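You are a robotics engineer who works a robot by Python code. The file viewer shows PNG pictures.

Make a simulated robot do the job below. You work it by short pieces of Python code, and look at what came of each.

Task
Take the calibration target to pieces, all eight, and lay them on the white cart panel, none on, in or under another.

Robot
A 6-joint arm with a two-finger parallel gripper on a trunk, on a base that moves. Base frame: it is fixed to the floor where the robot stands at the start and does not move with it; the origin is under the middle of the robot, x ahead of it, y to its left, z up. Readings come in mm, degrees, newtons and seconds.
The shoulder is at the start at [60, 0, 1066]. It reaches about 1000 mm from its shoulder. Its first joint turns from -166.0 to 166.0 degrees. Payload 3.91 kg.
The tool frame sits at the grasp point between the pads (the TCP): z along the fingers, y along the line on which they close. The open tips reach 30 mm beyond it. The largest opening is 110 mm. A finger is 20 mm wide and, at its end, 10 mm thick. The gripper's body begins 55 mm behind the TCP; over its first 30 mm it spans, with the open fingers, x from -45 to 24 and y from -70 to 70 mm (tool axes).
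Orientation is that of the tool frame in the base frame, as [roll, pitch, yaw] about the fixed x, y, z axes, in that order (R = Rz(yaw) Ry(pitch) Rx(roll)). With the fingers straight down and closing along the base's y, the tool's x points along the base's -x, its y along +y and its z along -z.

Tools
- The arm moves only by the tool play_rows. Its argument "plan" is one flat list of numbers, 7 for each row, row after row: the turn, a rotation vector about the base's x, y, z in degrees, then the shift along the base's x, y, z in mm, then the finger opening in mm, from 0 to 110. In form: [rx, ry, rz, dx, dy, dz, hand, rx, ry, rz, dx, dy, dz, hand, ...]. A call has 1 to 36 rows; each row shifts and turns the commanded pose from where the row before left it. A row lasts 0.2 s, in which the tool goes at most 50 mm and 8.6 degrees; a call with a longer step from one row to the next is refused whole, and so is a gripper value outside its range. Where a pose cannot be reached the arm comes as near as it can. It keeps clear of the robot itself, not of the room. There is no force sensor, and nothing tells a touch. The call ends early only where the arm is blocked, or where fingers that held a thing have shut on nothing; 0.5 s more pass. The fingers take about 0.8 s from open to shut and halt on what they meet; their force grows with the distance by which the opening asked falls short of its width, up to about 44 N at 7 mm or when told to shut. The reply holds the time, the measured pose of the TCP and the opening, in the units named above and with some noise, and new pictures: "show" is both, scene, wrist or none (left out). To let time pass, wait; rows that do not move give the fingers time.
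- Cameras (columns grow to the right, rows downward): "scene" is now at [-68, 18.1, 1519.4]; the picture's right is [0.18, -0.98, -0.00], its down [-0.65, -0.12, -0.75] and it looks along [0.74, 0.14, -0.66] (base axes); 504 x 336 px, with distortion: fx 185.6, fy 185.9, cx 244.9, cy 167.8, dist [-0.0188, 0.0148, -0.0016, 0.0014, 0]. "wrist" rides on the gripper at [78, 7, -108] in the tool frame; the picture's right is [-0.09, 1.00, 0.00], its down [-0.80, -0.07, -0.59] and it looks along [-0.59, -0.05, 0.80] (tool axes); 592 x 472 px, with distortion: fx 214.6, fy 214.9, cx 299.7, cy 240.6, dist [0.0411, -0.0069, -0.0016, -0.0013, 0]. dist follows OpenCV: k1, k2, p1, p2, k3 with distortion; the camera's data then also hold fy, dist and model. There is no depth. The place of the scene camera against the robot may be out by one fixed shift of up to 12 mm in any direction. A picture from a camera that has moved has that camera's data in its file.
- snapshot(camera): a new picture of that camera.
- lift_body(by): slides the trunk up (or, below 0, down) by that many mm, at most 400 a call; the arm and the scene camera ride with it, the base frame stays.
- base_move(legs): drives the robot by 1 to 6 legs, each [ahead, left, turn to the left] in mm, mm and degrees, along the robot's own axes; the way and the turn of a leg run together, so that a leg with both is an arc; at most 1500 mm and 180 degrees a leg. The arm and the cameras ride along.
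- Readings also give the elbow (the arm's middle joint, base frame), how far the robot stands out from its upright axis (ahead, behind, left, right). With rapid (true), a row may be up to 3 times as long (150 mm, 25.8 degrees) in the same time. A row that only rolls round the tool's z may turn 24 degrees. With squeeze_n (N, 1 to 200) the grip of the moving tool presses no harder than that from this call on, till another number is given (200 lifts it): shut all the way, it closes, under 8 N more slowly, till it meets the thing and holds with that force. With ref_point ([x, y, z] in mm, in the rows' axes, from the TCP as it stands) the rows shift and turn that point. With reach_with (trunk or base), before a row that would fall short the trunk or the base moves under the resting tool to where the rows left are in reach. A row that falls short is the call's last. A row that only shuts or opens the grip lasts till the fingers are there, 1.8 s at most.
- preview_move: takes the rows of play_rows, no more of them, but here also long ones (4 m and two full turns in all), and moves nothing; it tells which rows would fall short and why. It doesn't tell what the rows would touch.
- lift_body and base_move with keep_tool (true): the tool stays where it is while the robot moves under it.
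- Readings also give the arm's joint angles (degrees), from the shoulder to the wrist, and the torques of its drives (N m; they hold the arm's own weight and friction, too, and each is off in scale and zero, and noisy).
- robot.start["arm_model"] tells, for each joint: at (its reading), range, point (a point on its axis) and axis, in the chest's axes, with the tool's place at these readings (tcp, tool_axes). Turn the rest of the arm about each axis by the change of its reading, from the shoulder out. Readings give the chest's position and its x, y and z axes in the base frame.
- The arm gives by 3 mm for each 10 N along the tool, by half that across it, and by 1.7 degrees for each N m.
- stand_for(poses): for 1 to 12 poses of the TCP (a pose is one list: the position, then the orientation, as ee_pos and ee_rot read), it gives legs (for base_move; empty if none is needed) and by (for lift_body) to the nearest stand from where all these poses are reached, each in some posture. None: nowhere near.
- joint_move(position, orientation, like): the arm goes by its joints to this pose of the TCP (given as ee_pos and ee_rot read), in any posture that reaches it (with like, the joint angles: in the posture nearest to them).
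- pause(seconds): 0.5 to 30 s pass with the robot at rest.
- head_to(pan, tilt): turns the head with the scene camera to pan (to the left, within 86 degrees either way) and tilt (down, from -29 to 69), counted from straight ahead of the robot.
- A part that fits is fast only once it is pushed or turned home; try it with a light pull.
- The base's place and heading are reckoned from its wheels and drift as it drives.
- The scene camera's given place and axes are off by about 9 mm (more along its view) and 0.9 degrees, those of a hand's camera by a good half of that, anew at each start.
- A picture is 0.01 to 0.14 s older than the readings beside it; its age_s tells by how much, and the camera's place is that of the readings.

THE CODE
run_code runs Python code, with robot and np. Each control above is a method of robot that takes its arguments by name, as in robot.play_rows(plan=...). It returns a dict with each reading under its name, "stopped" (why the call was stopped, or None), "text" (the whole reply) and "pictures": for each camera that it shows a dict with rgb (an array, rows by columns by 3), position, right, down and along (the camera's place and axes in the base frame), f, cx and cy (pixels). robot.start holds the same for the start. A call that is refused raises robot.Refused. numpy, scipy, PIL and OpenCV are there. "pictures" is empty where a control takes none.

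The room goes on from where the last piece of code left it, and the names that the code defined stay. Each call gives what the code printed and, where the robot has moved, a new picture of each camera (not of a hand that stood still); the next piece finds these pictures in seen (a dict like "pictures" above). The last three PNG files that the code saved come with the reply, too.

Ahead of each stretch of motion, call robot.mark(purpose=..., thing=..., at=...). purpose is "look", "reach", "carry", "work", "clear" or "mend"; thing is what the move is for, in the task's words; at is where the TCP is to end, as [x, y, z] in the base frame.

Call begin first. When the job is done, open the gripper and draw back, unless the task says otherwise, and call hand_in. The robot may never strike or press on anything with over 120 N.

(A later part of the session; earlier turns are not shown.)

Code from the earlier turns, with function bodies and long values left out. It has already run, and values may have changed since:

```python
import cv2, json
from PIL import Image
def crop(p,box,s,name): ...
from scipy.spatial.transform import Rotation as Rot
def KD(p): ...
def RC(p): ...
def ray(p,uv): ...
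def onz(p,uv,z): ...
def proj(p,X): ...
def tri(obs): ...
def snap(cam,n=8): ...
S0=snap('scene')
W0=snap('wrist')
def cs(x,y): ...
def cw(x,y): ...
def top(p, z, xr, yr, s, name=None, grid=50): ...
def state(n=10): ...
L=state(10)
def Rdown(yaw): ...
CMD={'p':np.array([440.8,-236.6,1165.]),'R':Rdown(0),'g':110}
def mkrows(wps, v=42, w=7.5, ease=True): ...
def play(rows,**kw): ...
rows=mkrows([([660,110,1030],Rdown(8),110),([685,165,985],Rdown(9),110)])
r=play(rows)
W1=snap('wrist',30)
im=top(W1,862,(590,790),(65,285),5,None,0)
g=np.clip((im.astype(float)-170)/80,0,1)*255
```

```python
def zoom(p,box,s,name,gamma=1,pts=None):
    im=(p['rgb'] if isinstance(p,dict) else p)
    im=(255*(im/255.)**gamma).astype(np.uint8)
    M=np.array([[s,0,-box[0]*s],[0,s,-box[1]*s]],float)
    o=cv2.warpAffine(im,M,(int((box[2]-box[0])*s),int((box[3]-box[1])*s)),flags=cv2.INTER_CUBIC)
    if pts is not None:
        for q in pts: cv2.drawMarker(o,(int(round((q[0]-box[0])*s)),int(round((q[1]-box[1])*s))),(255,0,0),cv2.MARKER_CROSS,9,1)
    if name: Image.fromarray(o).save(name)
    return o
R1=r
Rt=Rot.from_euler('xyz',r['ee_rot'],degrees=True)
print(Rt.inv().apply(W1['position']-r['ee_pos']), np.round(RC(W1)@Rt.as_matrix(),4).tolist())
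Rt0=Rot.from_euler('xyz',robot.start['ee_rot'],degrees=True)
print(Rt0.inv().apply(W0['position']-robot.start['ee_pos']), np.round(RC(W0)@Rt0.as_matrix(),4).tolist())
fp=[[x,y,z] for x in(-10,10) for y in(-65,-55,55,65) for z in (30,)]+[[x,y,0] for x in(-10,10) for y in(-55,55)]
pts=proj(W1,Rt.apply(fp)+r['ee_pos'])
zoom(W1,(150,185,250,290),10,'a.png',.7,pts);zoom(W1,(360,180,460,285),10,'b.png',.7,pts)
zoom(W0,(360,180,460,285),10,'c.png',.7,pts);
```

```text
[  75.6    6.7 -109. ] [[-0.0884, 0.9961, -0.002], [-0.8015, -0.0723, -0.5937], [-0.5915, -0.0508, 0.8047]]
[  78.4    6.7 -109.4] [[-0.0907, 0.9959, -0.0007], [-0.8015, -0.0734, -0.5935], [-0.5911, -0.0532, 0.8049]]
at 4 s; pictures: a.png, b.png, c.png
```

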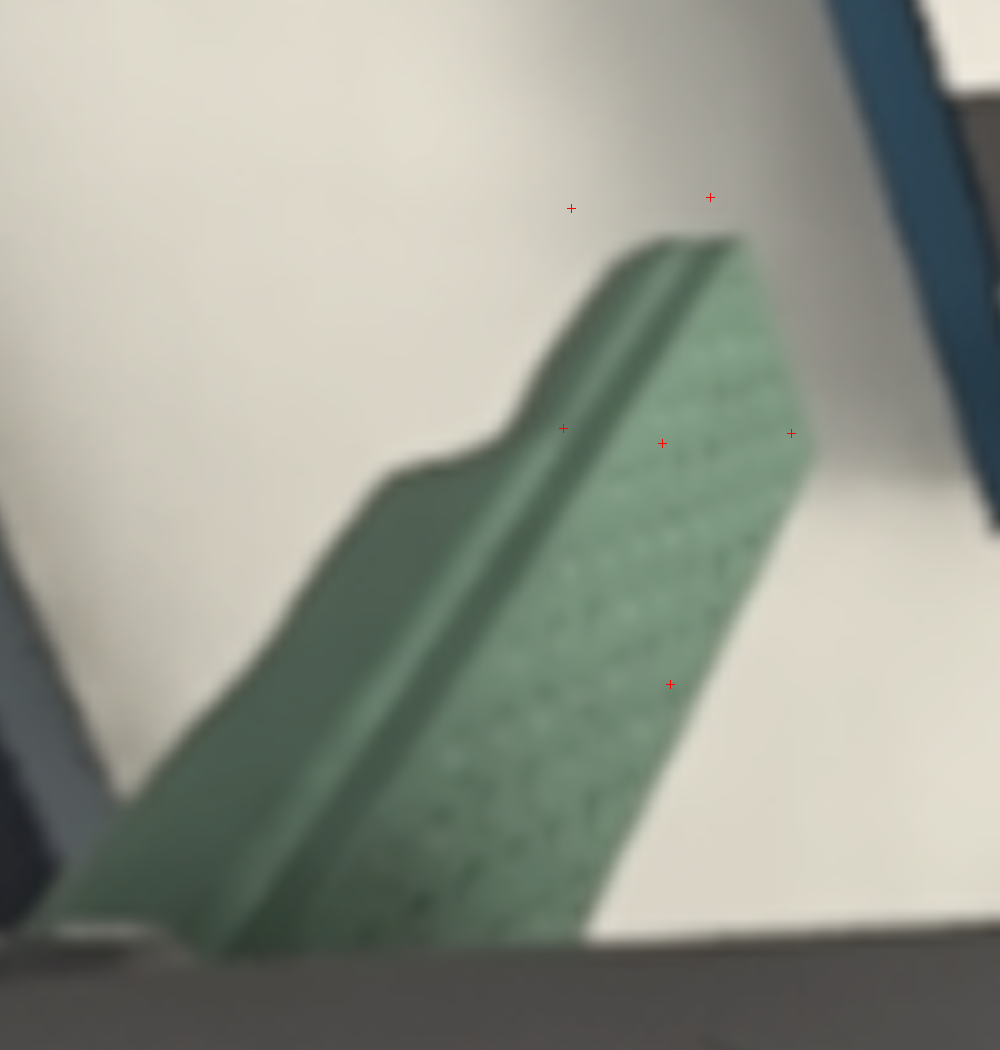

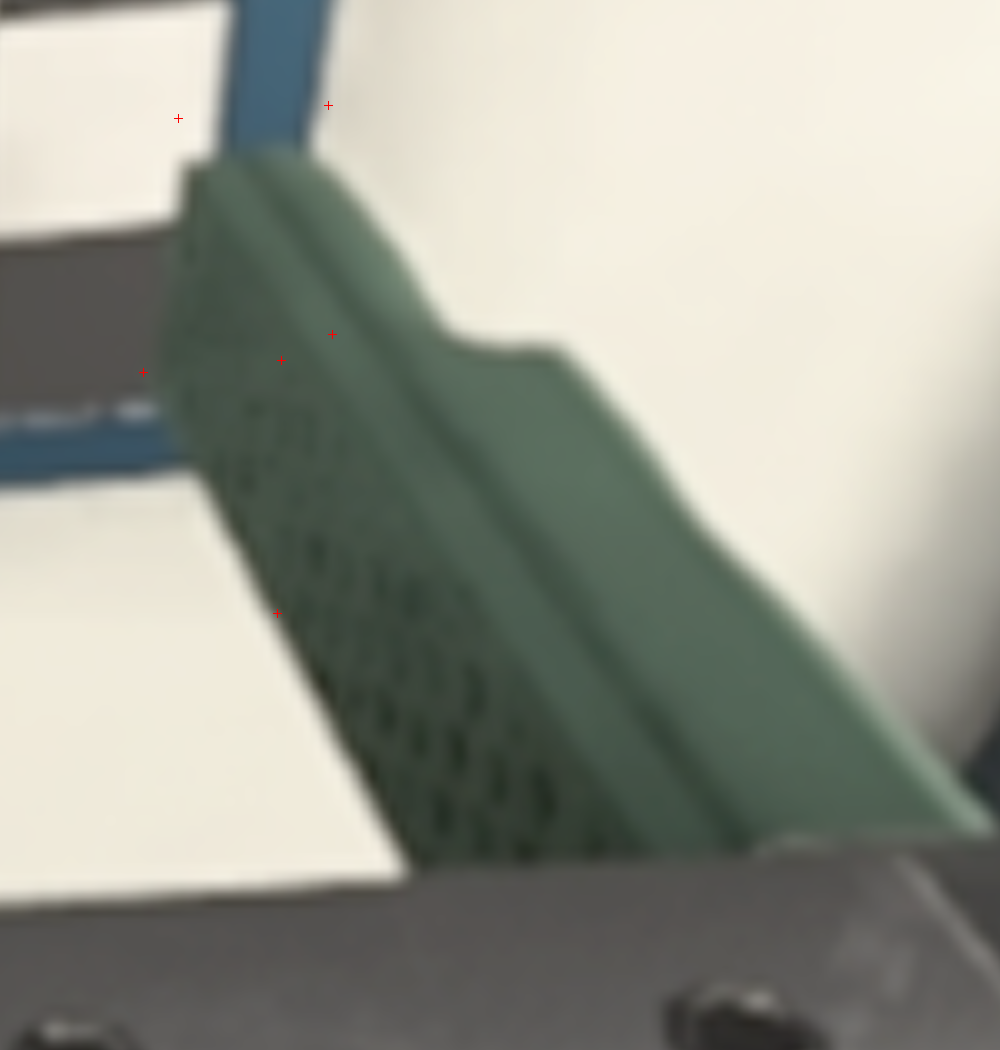

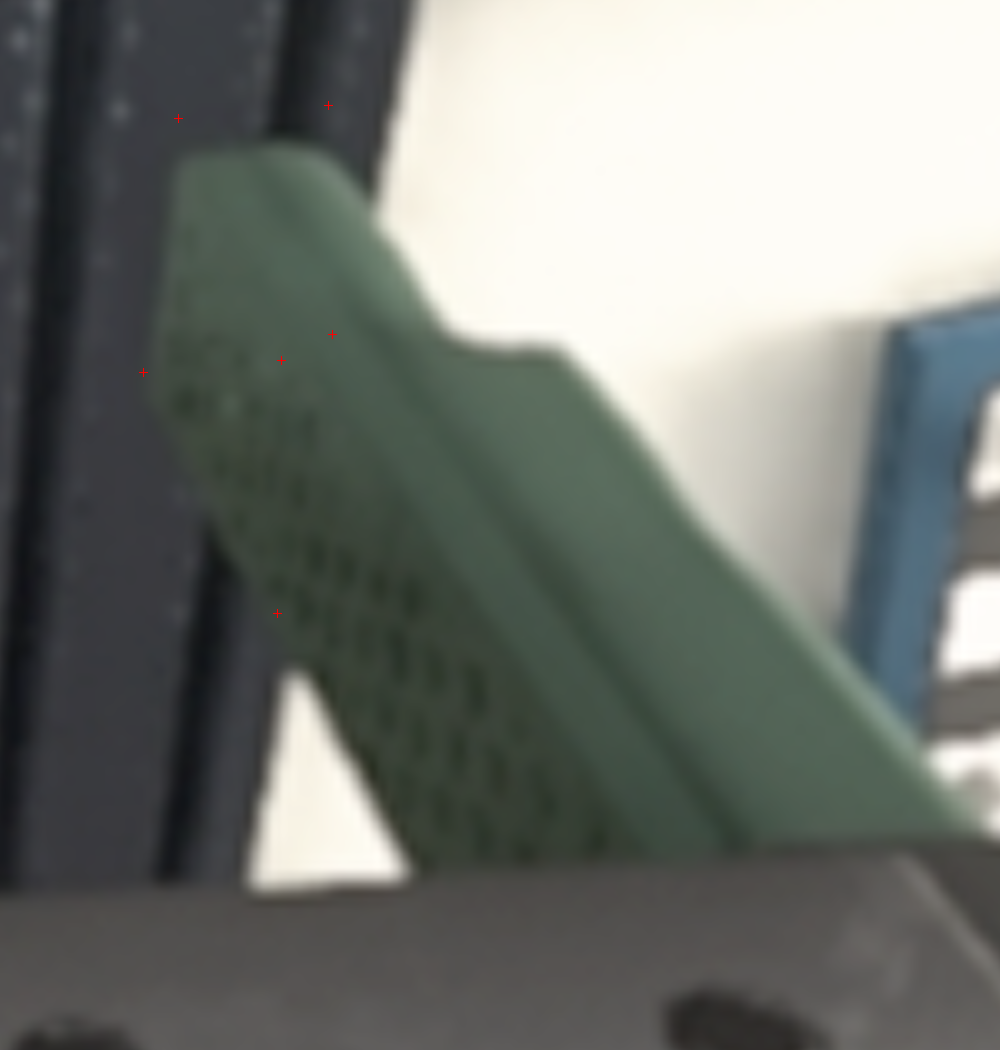

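```python
from scipy.optimize import least_squares
from scipy.ndimage import map_coordinates, gaussian_filter
Mc=np.array([[-0.0895,0.996,-0.001],[-0.8015,-0.0728,-0.5936],[-0.5913,-0.052,0.8048]]);u,s,vt=np.linalg.svd(Mc);Mc=u@vt
Tc=np.array([77.6,6.7,-108.4])
def toolpose(p):
    Rt=RC(p).T@Mc
    return p['position']-Rt@Tc, Rt
def bpts(B,ij,dz=0):
    ij=np.array(ij,float).reshape(-1,2);a=np.radians(B[3])
    q=(ij-[2.5,3])*B[4]
    return np.c_[B[0]+q[:,0]*np.cos(a)-q[:,1]*np.sin(a),B[1]+q[:,0]*np.sin(a)+q[:,1]*np.cos(a),np.full(len(q),B[2]+dz)]
def refine(p,uv,rad=3.):
    g=gaussian_filter(p['rgb'].astype(float).mean(2)**2/255,0.5)
    d=np.array([(x,y) for x in np.arange(-rad,rad+.1,.5) for y in np.arange(0,rad+.1,.5) if x*x+y*y<=rad*rad])
    out=[];q=[]
    for c0 in uv:
        def f(c):
            a=map_coordinates(g,(c+d)[:,::-1].T,order=1);b=map_coordinates(g,(c-d)[:,::-1].T,order=1)
            return (a-b)/(np.std(np.r_[a,b])+3)
        s=least_squares(f,c0,diff_step=None,x_scale=1.)
        a=map_coordinates(g,(s.x+d)[:,::-1].T,order=1)
        out.append(s.x);q.append((np.sqrt(np.mean(s.fun**2)),a.std(),np.linalg.norm(s.x-c0)))
    return np.array(out),np.array(q)
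IJ=np.array([(i,j) for i in range(1,5) for j in range(1,6)])
B=[690.8,177.5,862,10,25.8]
uv1,q1=refine(W1,proj(W1,bpts(B,IJ)))
# W0 by homography
src=np.float32([[1,3],[1,5],[4,1],[3,1],[2,2],[2,5]]);dst=np.float32([[512,333],[737,287],[246,590],[254,526],[382,427],[703,374]])/8-.5+[435,180]
H,_=cv2.findHomography(src,np.float32(dst));uv0,q0=refine(W0,cv2.perspectiveTransform(np.float32(IJ).reshape(-1,1,2),H).reshape(-1,2).astype(float),2)
np.set_printoptions(precision=2)
print(np.c_[IJ,q1,q0])
zoom(W1,(200,60,420,250),5,'a.png',1,uv1);zoom(W0,(435,180,565,280),8,'b.png',1,uv0);
```

```text
[[ 1.    1.    0.06 44.95  0.22  0.11  4.41  2.62]
 [ 1.    2.    0.08 44.64  0.49  0.08 34.75  0.76]
 [ 1.    3.    0.06 46.12  0.46  0.08 32.3   0.81]
 [ 1.    4.    0.07 43.07  0.52  0.05 32.82  0.75]
 [ 1.    5.    0.07 50.96  0.41  0.2  28.29  0.16]
 [ 2.    1.    0.06 43.44  0.16  0.06 35.8   0.48]
 [ 2.    2.    0.07 43.02  0.24  0.18 31.21  0.66]
 [ 2.    3.    0.15 46.48  0.33  0.13 31.55  0.63]
 [ 2.    4.    0.18 48.37  0.21  0.02  0.07  4.24]
 [ 2.    5.    0.13 44.68  0.05  0.08 30.63  0.22]
 [ 3.    1.    0.06 44.17  0.3   0.07 34.94  0.25]
 [ 3.    2.    0.15 38.19  0.37  0.09 31.68  0.76]
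 [ 3.    3.    0.18 38.28  0.04  0.1  13.05  0.94]
 [ 3.    4.    0.19 38.42  0.27  0.05 31.64  0.74]
 [ 3.    5.    0.07 51.32  0.06  0.08 31.69  0.27]
 [ 4.    1.    0.05 43.36  0.3   0.07 33.87  0.65]
 [ 4.    2.    0.08 47.58  0.19  0.07 33.9   1.12]
 [ 4.    3.    0.35 42.4   0.12  0.15 30.29  0.92]
 [ 4.    4.    0.22 41.33  0.28  0.11  0.29  3.89]
 [ 4.    5.    0.05 44.76  0.25  0.27  0.88  3.27]]
at 4 s; pictures: a.png, b.png
```

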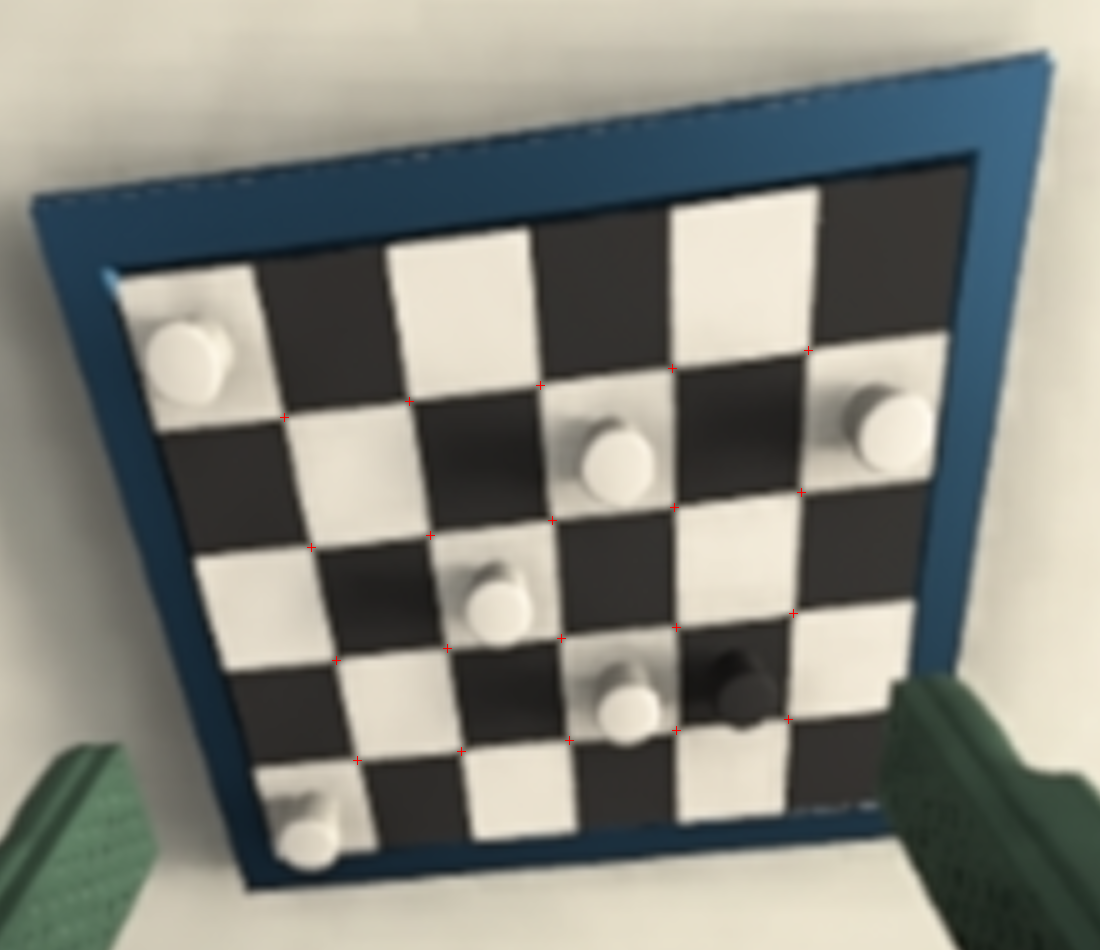

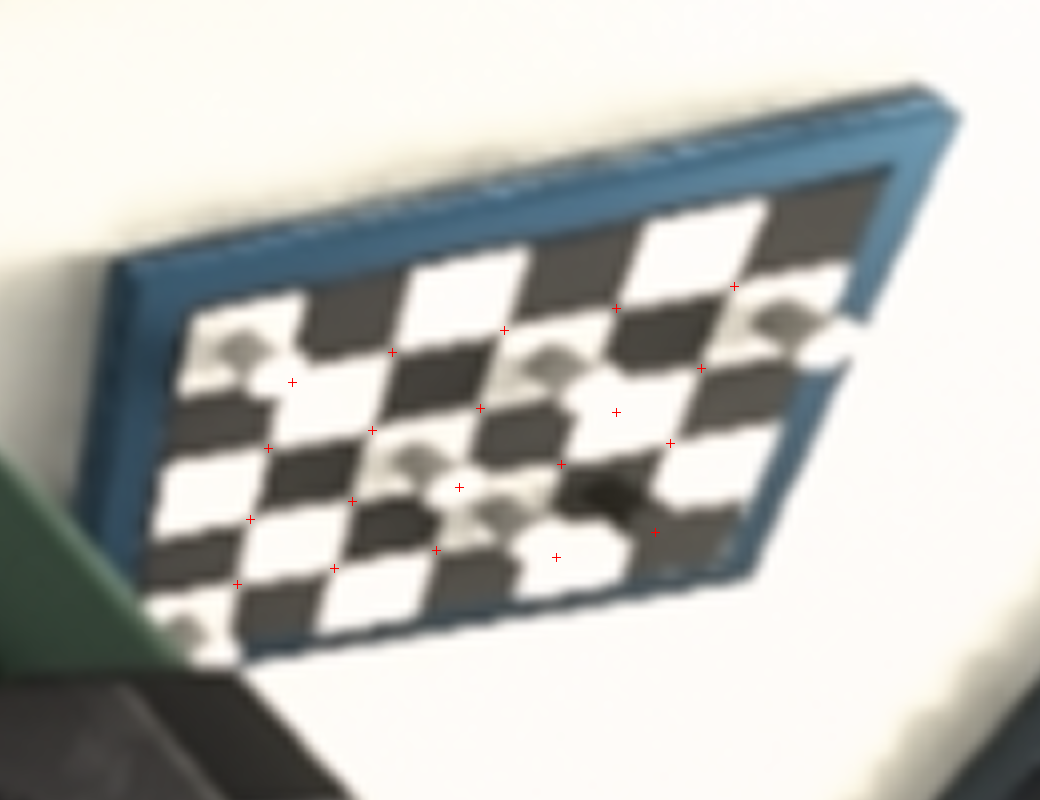

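```python
VIEWS=[]
m=(q0[:,1]>25)&(q0[:,0]<.15);VIEWS.append((W0,IJ[m],uv0[m]))
m=(q1[:,0]<.2);VIEWS.append((W1,IJ[m],uv1[m]))
FOBS=[([1,-54.9],(224.5,208.5)),([-1,-54.9],(232,231)),([1,54.9],(378,196)),([-1,54.9],(375.3,219.5))]
def corr(p,c,dv=np.zeros(6)):
    t,Rt=toolpose(p)
    t=t+dv[:3];Rt=Rot.from_rotvec(dv[3:],degrees=True).as_matrix()@Rt
    M=Mc@Rot.from_rotvec(c[3:6],degrees=True).as_matrix().T@Rt.T
    q=dict(p);q['position']=t+Rt@(Tc+c[:3]);q['right'],q['down'],q['along']=M;q['t']=t;q['Rt']=Rt
    return q
def fit():
    global C,B
    def f(x):
        c=x[:6];Bb=x[6:11];w=x[11];zt=x[12];res=[c[:3]/3,c[3:]/.35,[(w-9.5)/1,(zt-30)/.7]]
        for k,(p,ij,uv) in enumerate(VIEWS):
            dv=x[13+6*k:19+6*k];res+=[dv[:3]/.8,dv[3:]/.1]
            res.append(((proj(corr(p,c,dv),bpts(Bb,ij))-uv)/.2).ravel())
        q=corr(W1,c)
        for (sx,y),uv in FOBS: res.append((proj(q,q['t']+q['Rt']@[sx*w,y,zt])[0]-uv)/.6)
        return np.concatenate(res)
    s=least_squares(f,np.r_[np.zeros(6),B,9.5,30,np.zeros(6*len(VIEWS))])
    sd=np.sqrt(np.diag(np.linalg.inv(s.jac.T@s.jac)))
    print('C',s.x[:6],sd[:6]);print('B',s.x[6:13],sd[6:13]);print(s.x[13:].reshape(-1,6),'rms',np.sqrt(np.mean(s.fun**2)),s.fun[-2*len(FOBS):])
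    C=s.x[:6];B=s.x[6:11]
fit()
w0=corr(W0,C);w1=corr(W1,C)
z1=lambda x,y:(200+x/5,60+y/5); z0=lambda x,y:(435+x/8,180+y/8)
KN={'a':(0,0),'b':(1,3),'c':(1,5),'d':(2,2),'e':(3,3),'f':(3,4),'g':(4,0)}
for n,a,b in [('a',(184,362),(280,378)),('b',(617,464),(601,391)),('c',(895,430),(838,344)),('d',(499,611),(459,487))]:
    print(n,tri([(w1,z1(*a)),(w0,z0(*b))]),bpts(B,np.array(KN[n])+.5))
for a,b in [((33,207),(135,267)),((1052,62),(960,115))]:
    print('tray',tri([(w1,z1(*a)),(w0,z0(*b))]))
```

```text
C [ 0.56  1.68 -1.32  0.7   0.2   0.45] [0.55 0.47 0.89 0.13 0.17 0.14]
B [690.04 175.59 861.02   9.7   26.02   9.6   30.07] [1.03 0.9  1.53 0.18 0.1  0.24 0.68]
[[ 0.24 -0.16 -0.02 -0.04 -0.01 -0.01]
 [-0.24  0.16  0.02 -0.03  0.02 -0.02]] rms 0.5905108456906856 [-0.12  0.42  0.02 -0.47  0.42 -0.29 -0.31  0.33]
a (array([649.22, 103.54, 877.69]), [array([-0.1,  0.2]), array([ 0. , -0.1])]) [[649.71 102.7  861.02]]
b (array([660.55, 184.06, 879.42]), [array([ 0.3, -0.4]), array([-0.2,  0.2])]) [[662.2  184.03 861.02]]
c (array([651.69, 235.05, 878.92]), [array([ 0.7, -0.8]), array([-0.5,  0.3])]) [[653.44 235.33 861.02]]
d (array([691.04, 163.28, 877.96]), [array([ 0.1, -0.3]), array([-0.1,  0.1])]) [[692.23 162.77 861.02]]
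tray (array([628.34,  73.22, 852.91]), [array([ 0.6, -1.9]), array([-0.5,  0.7])])
tray (array([598.76, 251.5 , 858.88]), [array([ 0.2, -0.2]), array([-0.1,  0.1])])
at 4 s; pictures: none, as the robot has not moved
```

```python
def hgt(p,xy,uv):
    s=least_squares(lambda z:proj(p,[xy[0],xy[1],z[0]])[0]-uv,[860.]);return s.x[0],s.fun
for n,a in [('a',(184,362)),('b',(617,464)),('c',(895,430)),('d',(499,611)),('e',(628,712)),('f',(747,700)),('g',(309,843))]:
    print(n,hgt(w1,bpts(B,np.array(KN[n])+.5)[0],z1(*a)))
print(onz(w1,[z1(580,464),z1(654,464)],878))
for z in (856,858,861): print(z,onz(w1,[z1(33,207),z1(1052,60),z1(247,890)],z))
c=onz(w0,[z0(960,115),z0(135,267)],858);print(c)
print(hgt(w0,c[0],z0(918,85)),hgt(w0,c[1],z0(112,255)))
top(w1,848,(480,1000),(-100,440),2,'b.png');top(w0,848,(380,1200),(-200,520),1.2,'a.png');
zoom(W1,(225,110,345,245),8,'c.png');
```

```text
a (np.float64(874.3026458835717), array([-0.03, -0.03]))
b (np.float64(874.7163770110061), array([-0.37,  0.1 ]))
c (np.float64(876.0161382737971), array([-0.42,  0.48]))
d (np.float64(875.6183569099153), array([-0.41, -0.01]))
e (np.float64(875.8439730932158), array([-0.32,  0.06]))
f (np.float64(875.9933792515003), array([-0.39,  0.15]))
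g (np.float64(876.3507172561231), array([-0.36, -0.1 ]))
[[661.69 176.97 878.  ]
 [660.88 191.05 878.  ]]
856 [[629.56  73.48 856.  ]
 [598.54 252.38 856.  ]
 [782.31  99.37 856.  ]]
858 [[629.38  74.22 858.  ]
 [598.62 251.61 858.  ]
 [780.85  99.89 858.  ]]
861 [[629.11  75.31 861.  ]
 [598.74 250.45 861.  ]
 [778.66 100.66 861.  ]]
[[599.14 252.7  858.  ]
 [623.45  70.02 858.  ]]
(np.float64(845.6822389591549), array([-0.53,  1.22])) (np.float64(848.7685411659342), array([ 0.49, -0.57]))
at 4 s; pictures: b.png, a.png, c.png
```

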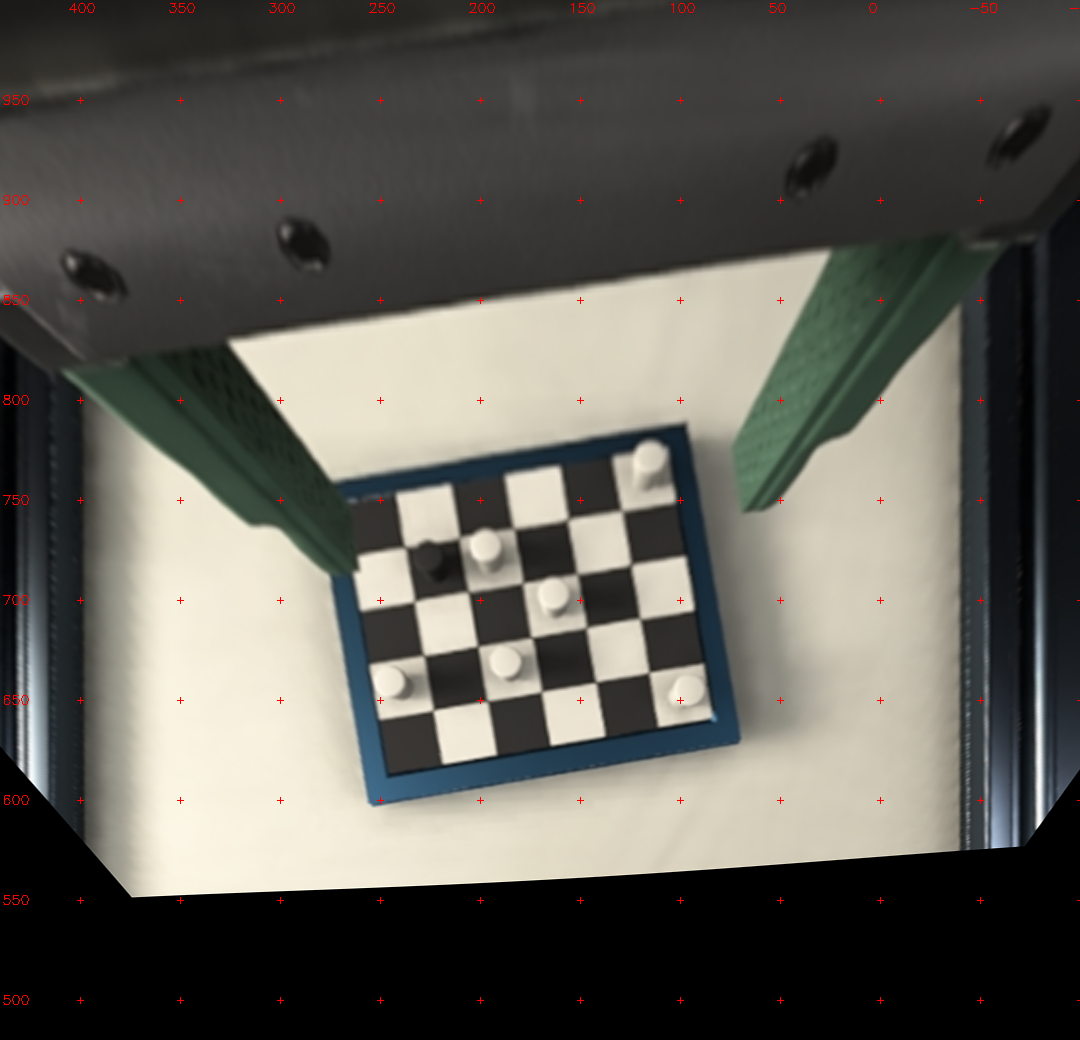

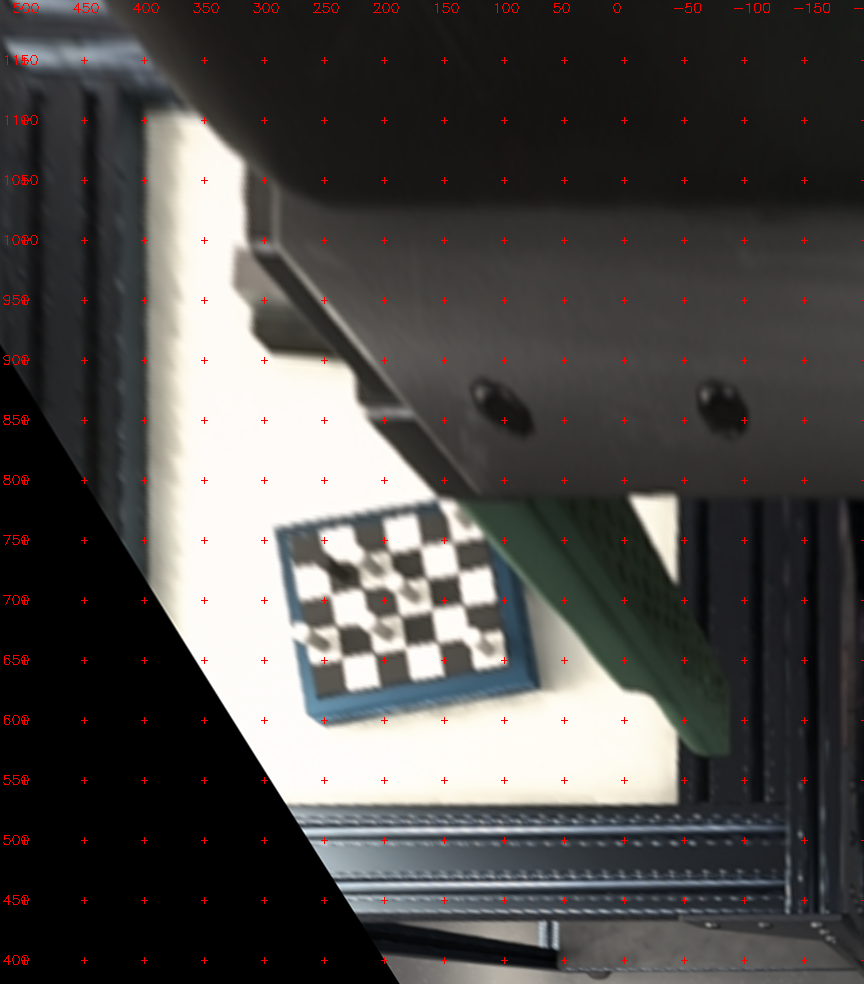

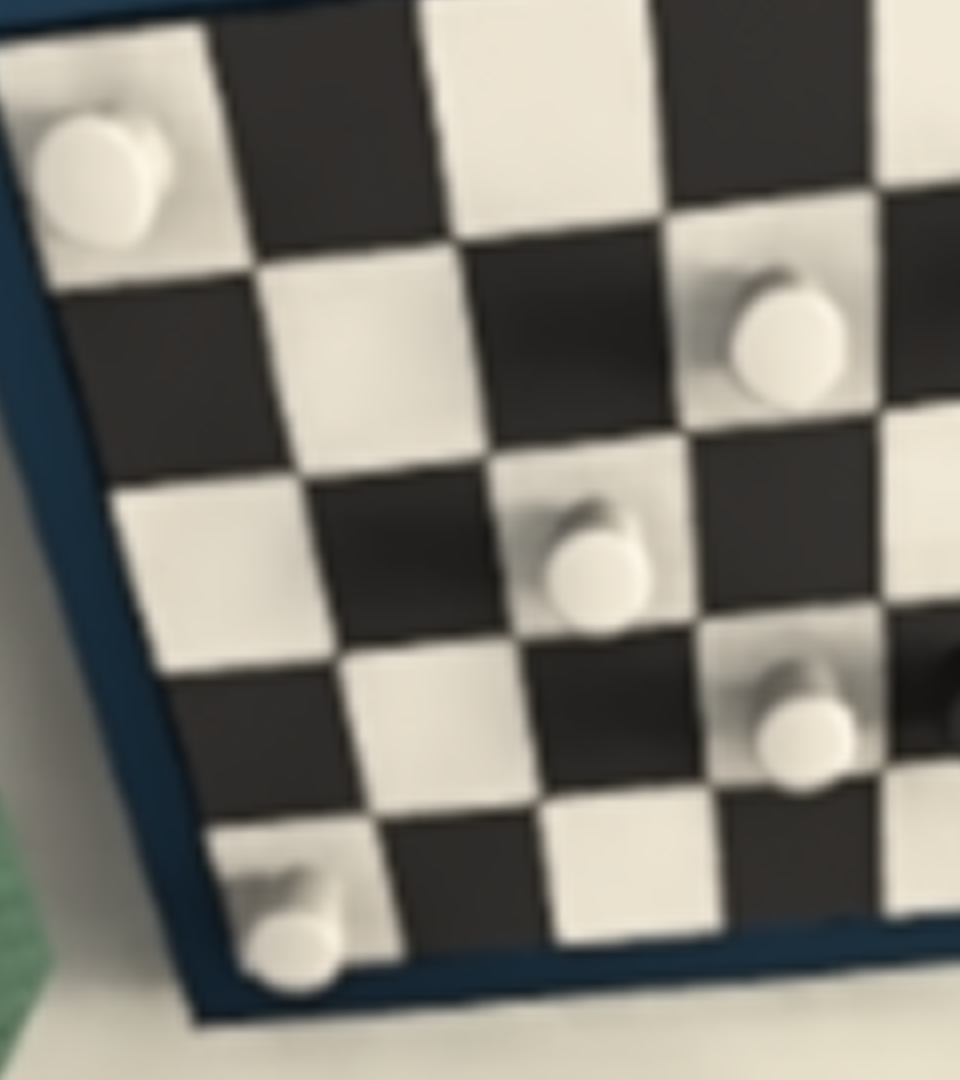

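```python
def kpos(n): return bpts(B,np.array(KN[n])+.5)[0]
print(w1['t'])
k=kpos('a')
robot.mark(purpose='reach',thing='calibration target piece 1',at=[k[0],k[1],895.])
r=play(mkrows([([k[0],k[1],922],Rdown(9.7),36)],v=25))
W2=snap('wrist');w2=corr(W2,C);print(w2['t'],Rot.from_matrix(w2['Rt']).as_euler('xyz',degrees=True))
uv2,q2=refine(W2,proj(w2,bpts(B,IJ)),4)
print(np.c_[IJ,q2])
fp=[[x,y*r['opening']/2,30] for x in(-9.6,9.6) for y in(-1,1)]
zoom(W2,(240,130,460,290),5,'a.png',1,np.r_[uv2,proj(w2,k+[0,0,16]),proj(w2,w2['t']+np.array(fp)@w2['Rt'].T)]);
```

```text
[686.52 164.4  984.27]
cmd [649.71 102.7  922.  ] | meas [650.2, 101.4, 920.0] [-180.0, 0.2, -170.3] open 36.3 stopped None t 5.4
[650.13 103.07 918.9 ] [-179.92    0.21 -170.16]
[[ 1.    1.    0.05 42.58  1.83]
 [ 1.    2.    0.06 48.11  1.23]
 [ 1.    3.    0.12 48.7   1.5 ]
 [ 1.    4.    0.12 48.79  1.24]
 [ 1.    5.    0.11 55.71  1.41]
 [ 2.    1.    0.02 48.75  1.57]
 [ 2.    2.    0.05  0.28  2.55]
 [ 2.    3.    0.22 44.91  1.66]
 [ 2.    4.    1.02 10.81  3.11]
 [ 2.    5.    0.11 45.63  1.16]
 [ 3.    1.    0.08 53.35  1.69]
 [ 3.    2.    0.21  0.84  6.66]
 [ 3.    3.    1.01 27.33  2.14]
 [ 3.    4.    0.21 41.98  1.35]
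 [ 3.    5.    0.04 52.59  1.12]
 [ 4.    1.    0.04  0.17  6.13]
 [ 4.    2.    0.1   0.21  3.66]
 [ 4.    3.    0.18  0.32  4.96]
 [ 4.    4.    0.19  0.25  4.75]
 [ 4.    5.    0.06  0.29  2.28]]
at 5 s; pictures: scene, wrist, a.png
```

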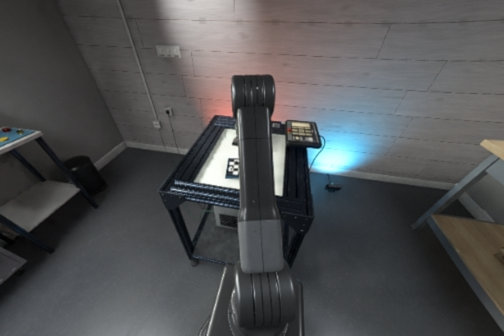

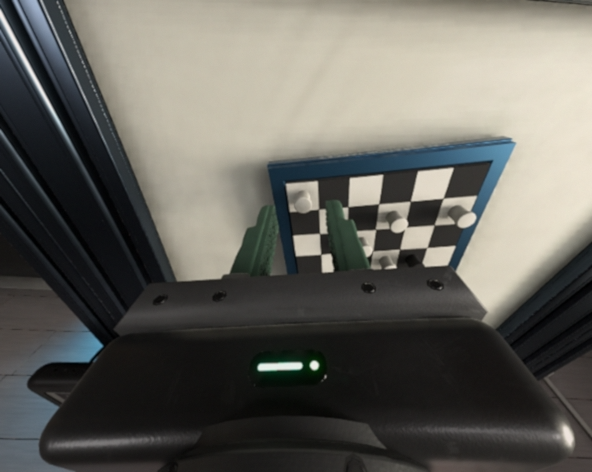

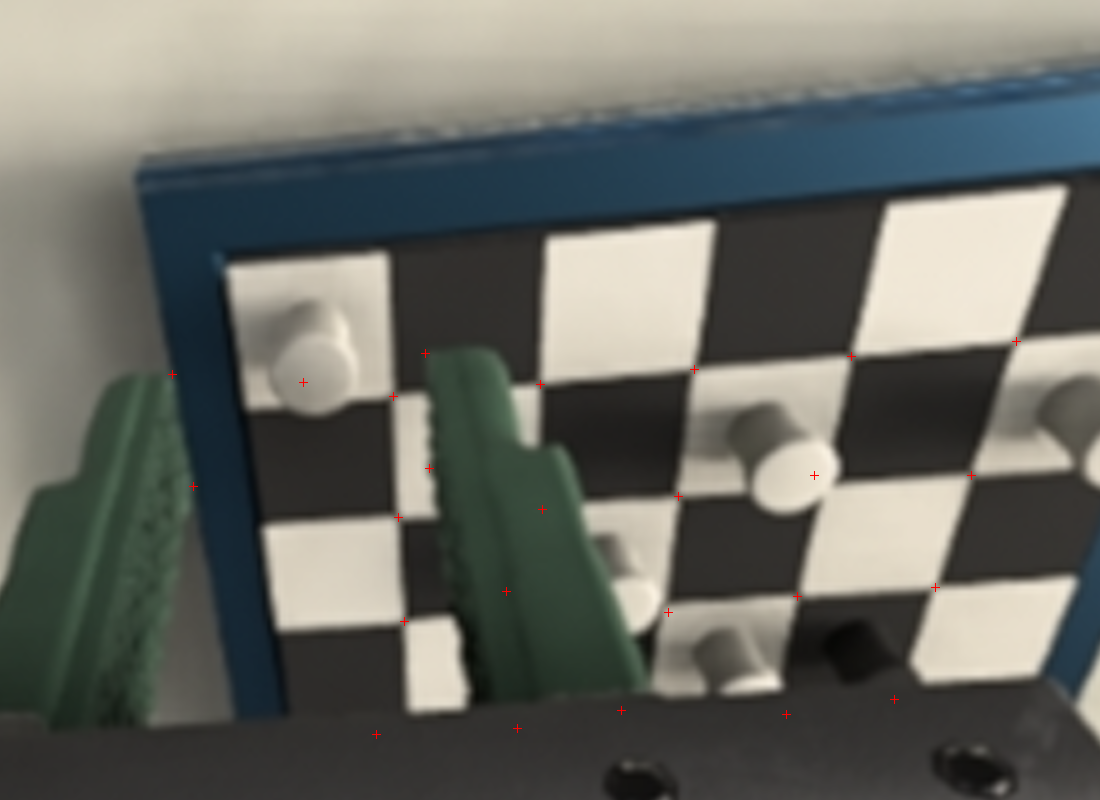

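```python
def good(q): return (q[:,1]>30)&(q[:,0]<.16)&(q[:,2]<3.5)
m=good(q2);VIEWS.append((W2,IJ[m],uv2[m]))
FOBS+=[([1,-18.1],(240+171/5,130+374/5)),([1,18.1],(240+426/5,130+352/5))]
fit()
def locate(p,ij,uv):
    s=least_squares(lambda dv:np.r_[dv[:3]/1.0,dv[3:]/.1,((proj(corr(p,C,dv),bpts(B,ij))-uv)/.2).ravel()],np.zeros(6))
    q=corr(p,C,s.x);print('located',q['t'],'dv',s.x,'n',len(ij),'rms',np.sqrt(np.mean(s.fun[6:]**2))*.2,'cmd',CMD['p']);return q
w2=locate(W2,IJ[m],uv2[m]);w1=locate(*VIEWS[1]);w0=locate(*VIEWS[0])
print(kpos('a'))
z2=lambda x,y:(240+x/5,130+y/5)
print(tri([(w1,z1(184,362)),(w2,z2(314,374)),(w0,z0(280,378))]))
print(tri([(w1,z1(617,464)),(w2,z2(795,478)),(w0,z0(601,391))]),kpos('b'))
print(tri([(w1,z1(33,207)),(w2,z2(138,190))]))
```

```text
C [ 0.25  1.63 -1.39  0.67  0.31  0.47] [0.49 0.39 0.87 0.11 0.14 0.14]
B [690.15 176.38 859.74   9.72  26.07   9.6   30.08] [0.84 0.68 1.32 0.16 0.1  0.21 0.68]
[[ 0.2  -0.18 -0.1  -0.05 -0.02  0.01]
 [-0.19  0.85 -0.63 -0.02  0.01  0.01]
 [-0.01 -0.67  0.73  0.01  0.03 -0.06]] rms 0.6291123057016353 [-0.22  0.45 -0.07 -0.38  0.45 -0.4  -0.26  0.3   0.49 -0.09 -0.37  0.14]
located [650.1  102.39 919.66] dv [-0.02 -0.68  0.76  0.01  0.03 -0.06] n 9 rms 0.1533527946972995 cmd [649.71 102.7  922.  ]
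located [686.33 165.27 983.62] dv [-0.2   0.87 -0.65 -0.03  0.01  0.01] n 18 rms 0.14225765582749492 cmd [649.71 102.7  922.  ]
located [ 441.15 -237.03 1164.35] dv [ 0.27 -0.22 -0.14 -0.05 -0.01  0.01] n 12 rms 0.08711454671955303 cmd [649.71 102.7  922.  ]
[649.76 103.34 859.74]
(array([649.29, 103.89, 876.09]), [array([-0.3,  0.4]), array([0.2, 0.3]), array([ 0.1, -0.3])])
(array([660.95, 184.65, 877.64]), [array([-0.2,  0. ]), array([ 0.6, -0.1]), array([-0.2,  0.1])]) [662.26 184.83 859.74]
(array([629.41,  73.93, 854.87]), [array([-0.2,  0.2]), array([ 0.2, -0.2])])
at 5 s; pictures: none, as the robot has not moved
```

```python
def line(d,fr,g=None):
    g=CMD['g'] if g is None else g
    fr=np.array(fr,float)/np.sum(fr)
    return [[0,0,0]+list(np.array(d)*f)+[g] for f in fr]
CMD['p']=w2['t'].copy()
k=kpos('a');ZG=894.
d=np.r_[k[:2],ZG]-CMD['p']
rows=[[0,0,0,d[0],d[1],d[2]*.35,36]]+line([0,0,d[2]*.65],[2,1])+[[0,0,0,0,0,0,0]]
r=play(rows)
Wg=snap('wrist');zoom(Wg,(240,130,460,290),5,'a.png')
if 8<r['opening']<16:
    robot.mark(purpose='carry',thing='calibration target piece 1',at=[k[0],k[1],ZG+45])
    r=play(line([0,0,45],[3,6,10,16,10]))
    W3=snap('wrist');w3=corr(W3,C);zoom(W3,(240,110,460,290),5,'b.png',.8)
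```

```text
cmd [649.76 103.34 894.  ] | meas [649.4, 101.5, 895.5] [180.0, -0.1, -170.3] open 12.4 stopped None t 7.0
cmd [649.76 103.34 939.  ] | meas [648.1, 101.5, 941.4] [180.0, -0.1, -170.3] open 12.3 stopped None t 8.5
at 8 s; pictures: scene, wrist, a.png, b.png
```

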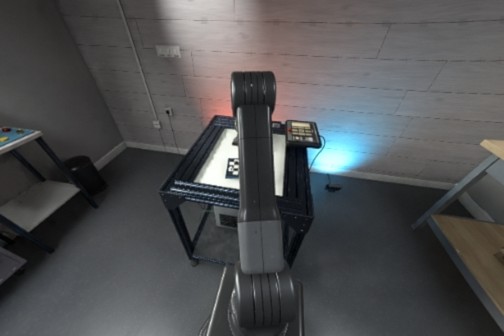

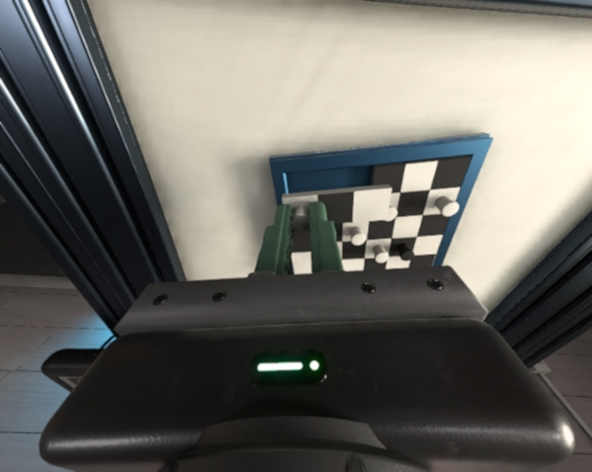

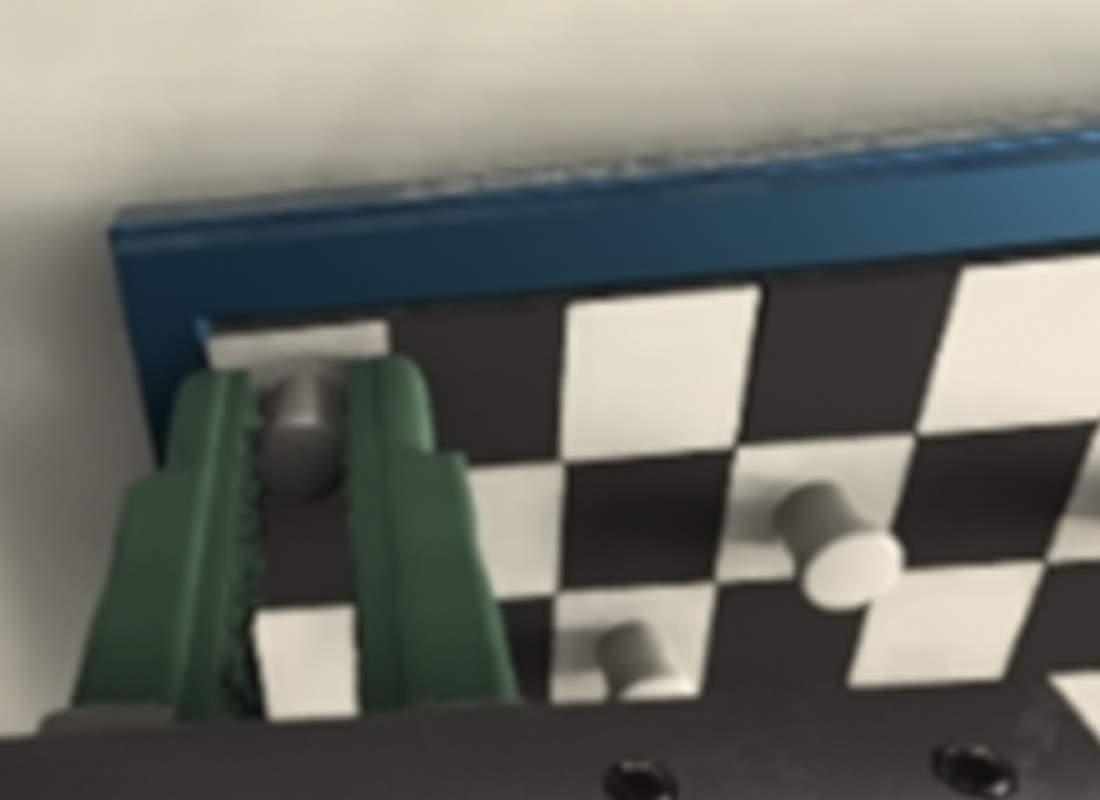

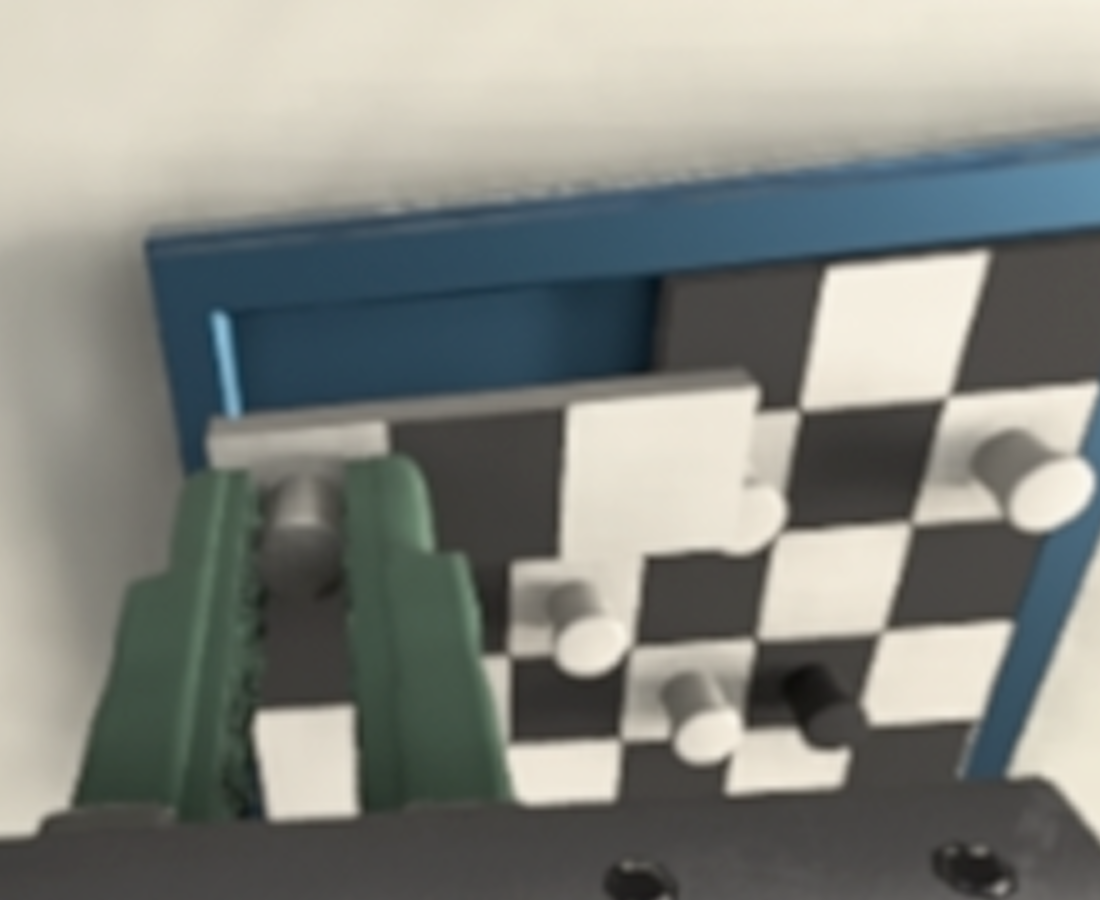

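```python
def loc(W,ij=None,rad=3.5):
    ij=IJ if ij is None else np.array(ij)
    uv,q=refine(W,proj(corr(W,C),bpts(B,ij)),rad);m=good(q)
    w=locate(W,ij[m],uv[m]);w['obs']=(W,ij[m],uv[m]);return w
wg=loc(Wg);w3=loc(W3,[(1,4),(1,5),(2,5),(3,2),(3,3),(3,4),(3,5),(4,2),(4,3),(4,4)])
z3=lambda x,y:(240+x/5,110+y/5)
zt=B[2]+w3['t'][2]-wg['t'][2]
c=onz(w3,[z3(760,387),z3(208,440)],zt);print(c,hgt(w3,c[0],z3(744,368)),hgt(w3,c[1],z3(211,421)))
print('bottom corner',tri([(w0,z0(112,255)),(w2,z2(144,157)),(wg,z2(118,207)),(w3,z3(150,229))]))
print('top corner',tri([(w1,z1(32,204)),(w2,z2(136,178)),(wg,z2(109,234)),(w3,z3(146,243))]))
print('bottom corner2',tri([(w0,z0(918,85)),(w2,(506,138)),(w3,(486,133))]))
top(w3,848,(480,800),(-120,300),2.5,'a.png');top(w0,848,(480,800),(-120,300),2.5,'b.png');
zoom(W2,(440,120,530,190),10,'c.png');
```

```text
located [650.11 103.45 893.73] dv [ 0.8   2.11 -0.85 -0.01  0.   -0.09] n 5 rms 0.20163024661628334 cmd [649.76 103.34 939.  ]
located [649.91 103.88 940.31] dv [ 0.41 -0.04 -0.6  -0.02  0.02 -0.01] n 5 rms 0.11604778743110865 cmd [649.76 103.34 939.  ]
[[625.8  165.3  906.32]
 [639.75  88.99 906.32]] (np.float64(899.3442509557601), array([-0.01,  0.01])) (np.float64(899.7648912386356), array([0.11, 0.02]))
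bottom corner (array([628.29,  73.15, 842.18]), [array([-0., -0.]), array([0. , 0.1]), array([-0.4,  0.6]), array([ 0.4, -0.6])])
top corner (array([628.85,  73.12, 851.33]), [array([ 0.3, -0.3]), array([ 0.2, -0. ]), array([-0.5,  0.3]), array([-0.1,  0.1])])
bottom corner2 (array([598.19, 257.43, 841.23]), [array([ 0.8, -0.2]), array([-0.8, -0.4]), array([-0.9,  0.8])])
at 8 s; pictures: a.png, b.png, c.png
```

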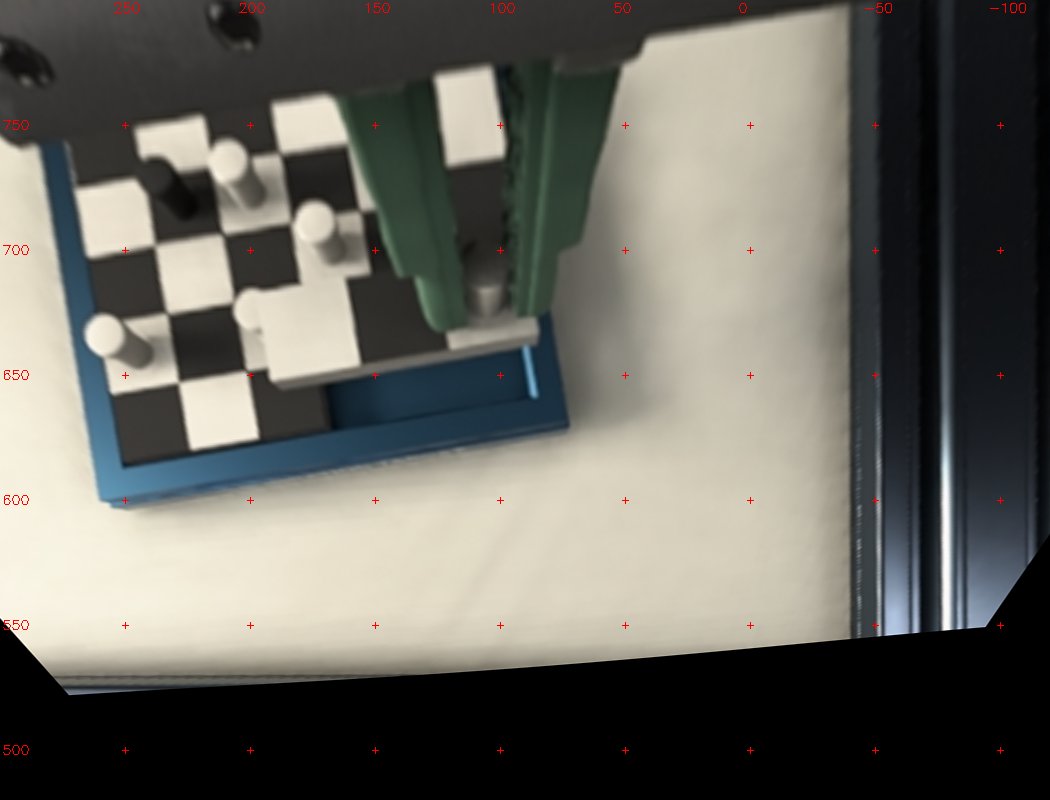

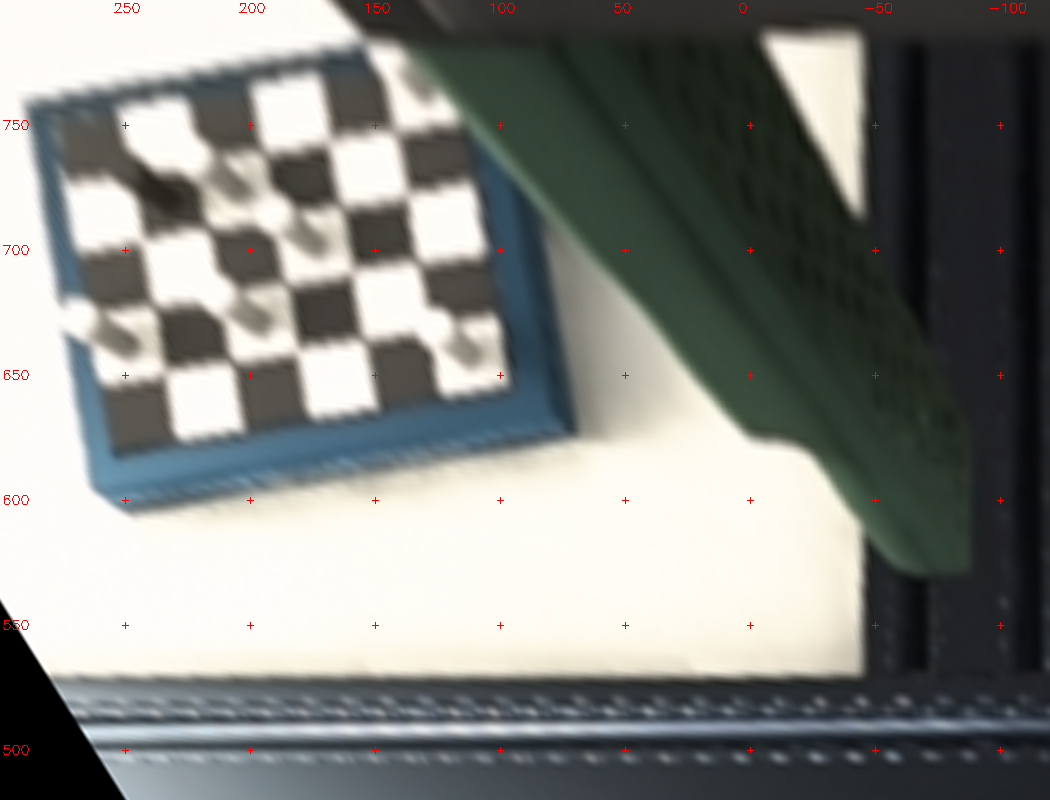

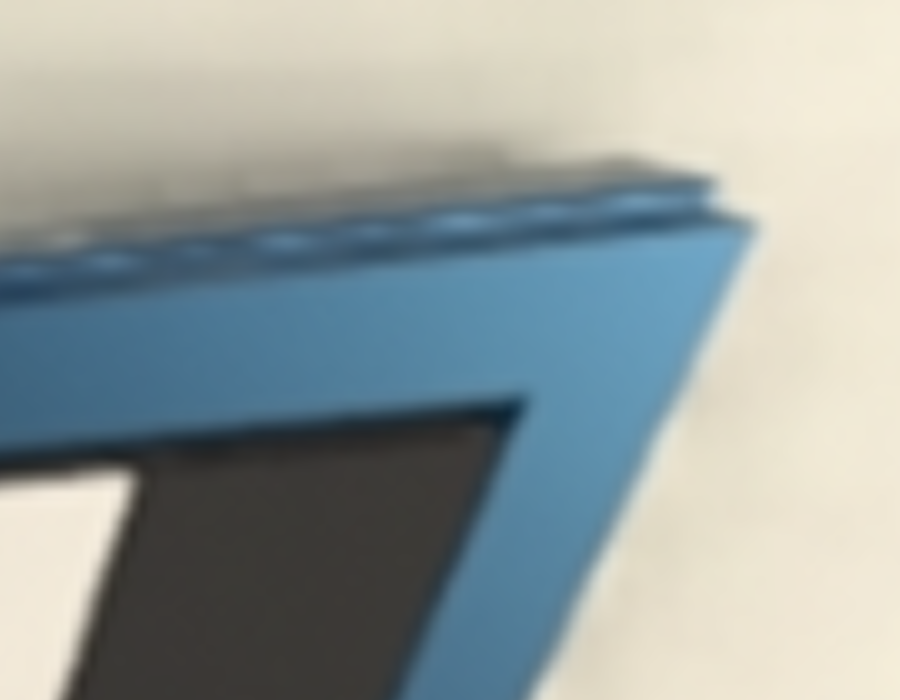

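```python
X,e=tri([(w1,z1(1052,62)),(w2,(515.5,142.8)),(w0,z0(960,115))]);print(X,e)
for uv in [(511.5,138.2),(503,135.7)]: print(hgt(w2,X,uv))
print(tri([(w2,(503,135.7)),(w0,z0(918,85))]))
zoom(Wg,(470,135,560,205),10,'a.png');zoom(W0,(500,175,570,225),14,'b.png');zoom(W3,(420,115,510,185),10,'c.png');
```

```text
[598.71 252.33 857.76] [array([-0.2,  0.2]), array([-0.4, -0. ]), array([ 0.3, -0.1])]
(np.float64(853.5779102203373), array([-0.94,  3.3 ]))
(np.float64(845.2176611355928), array([-0.96,  3.37]))
(array([596.45, 251.95, 844.87]), [array([ 0.2, -0. ]), array([-0.1,  0. ])])
at 8 s; pictures: a.png, b.png, c.png
```

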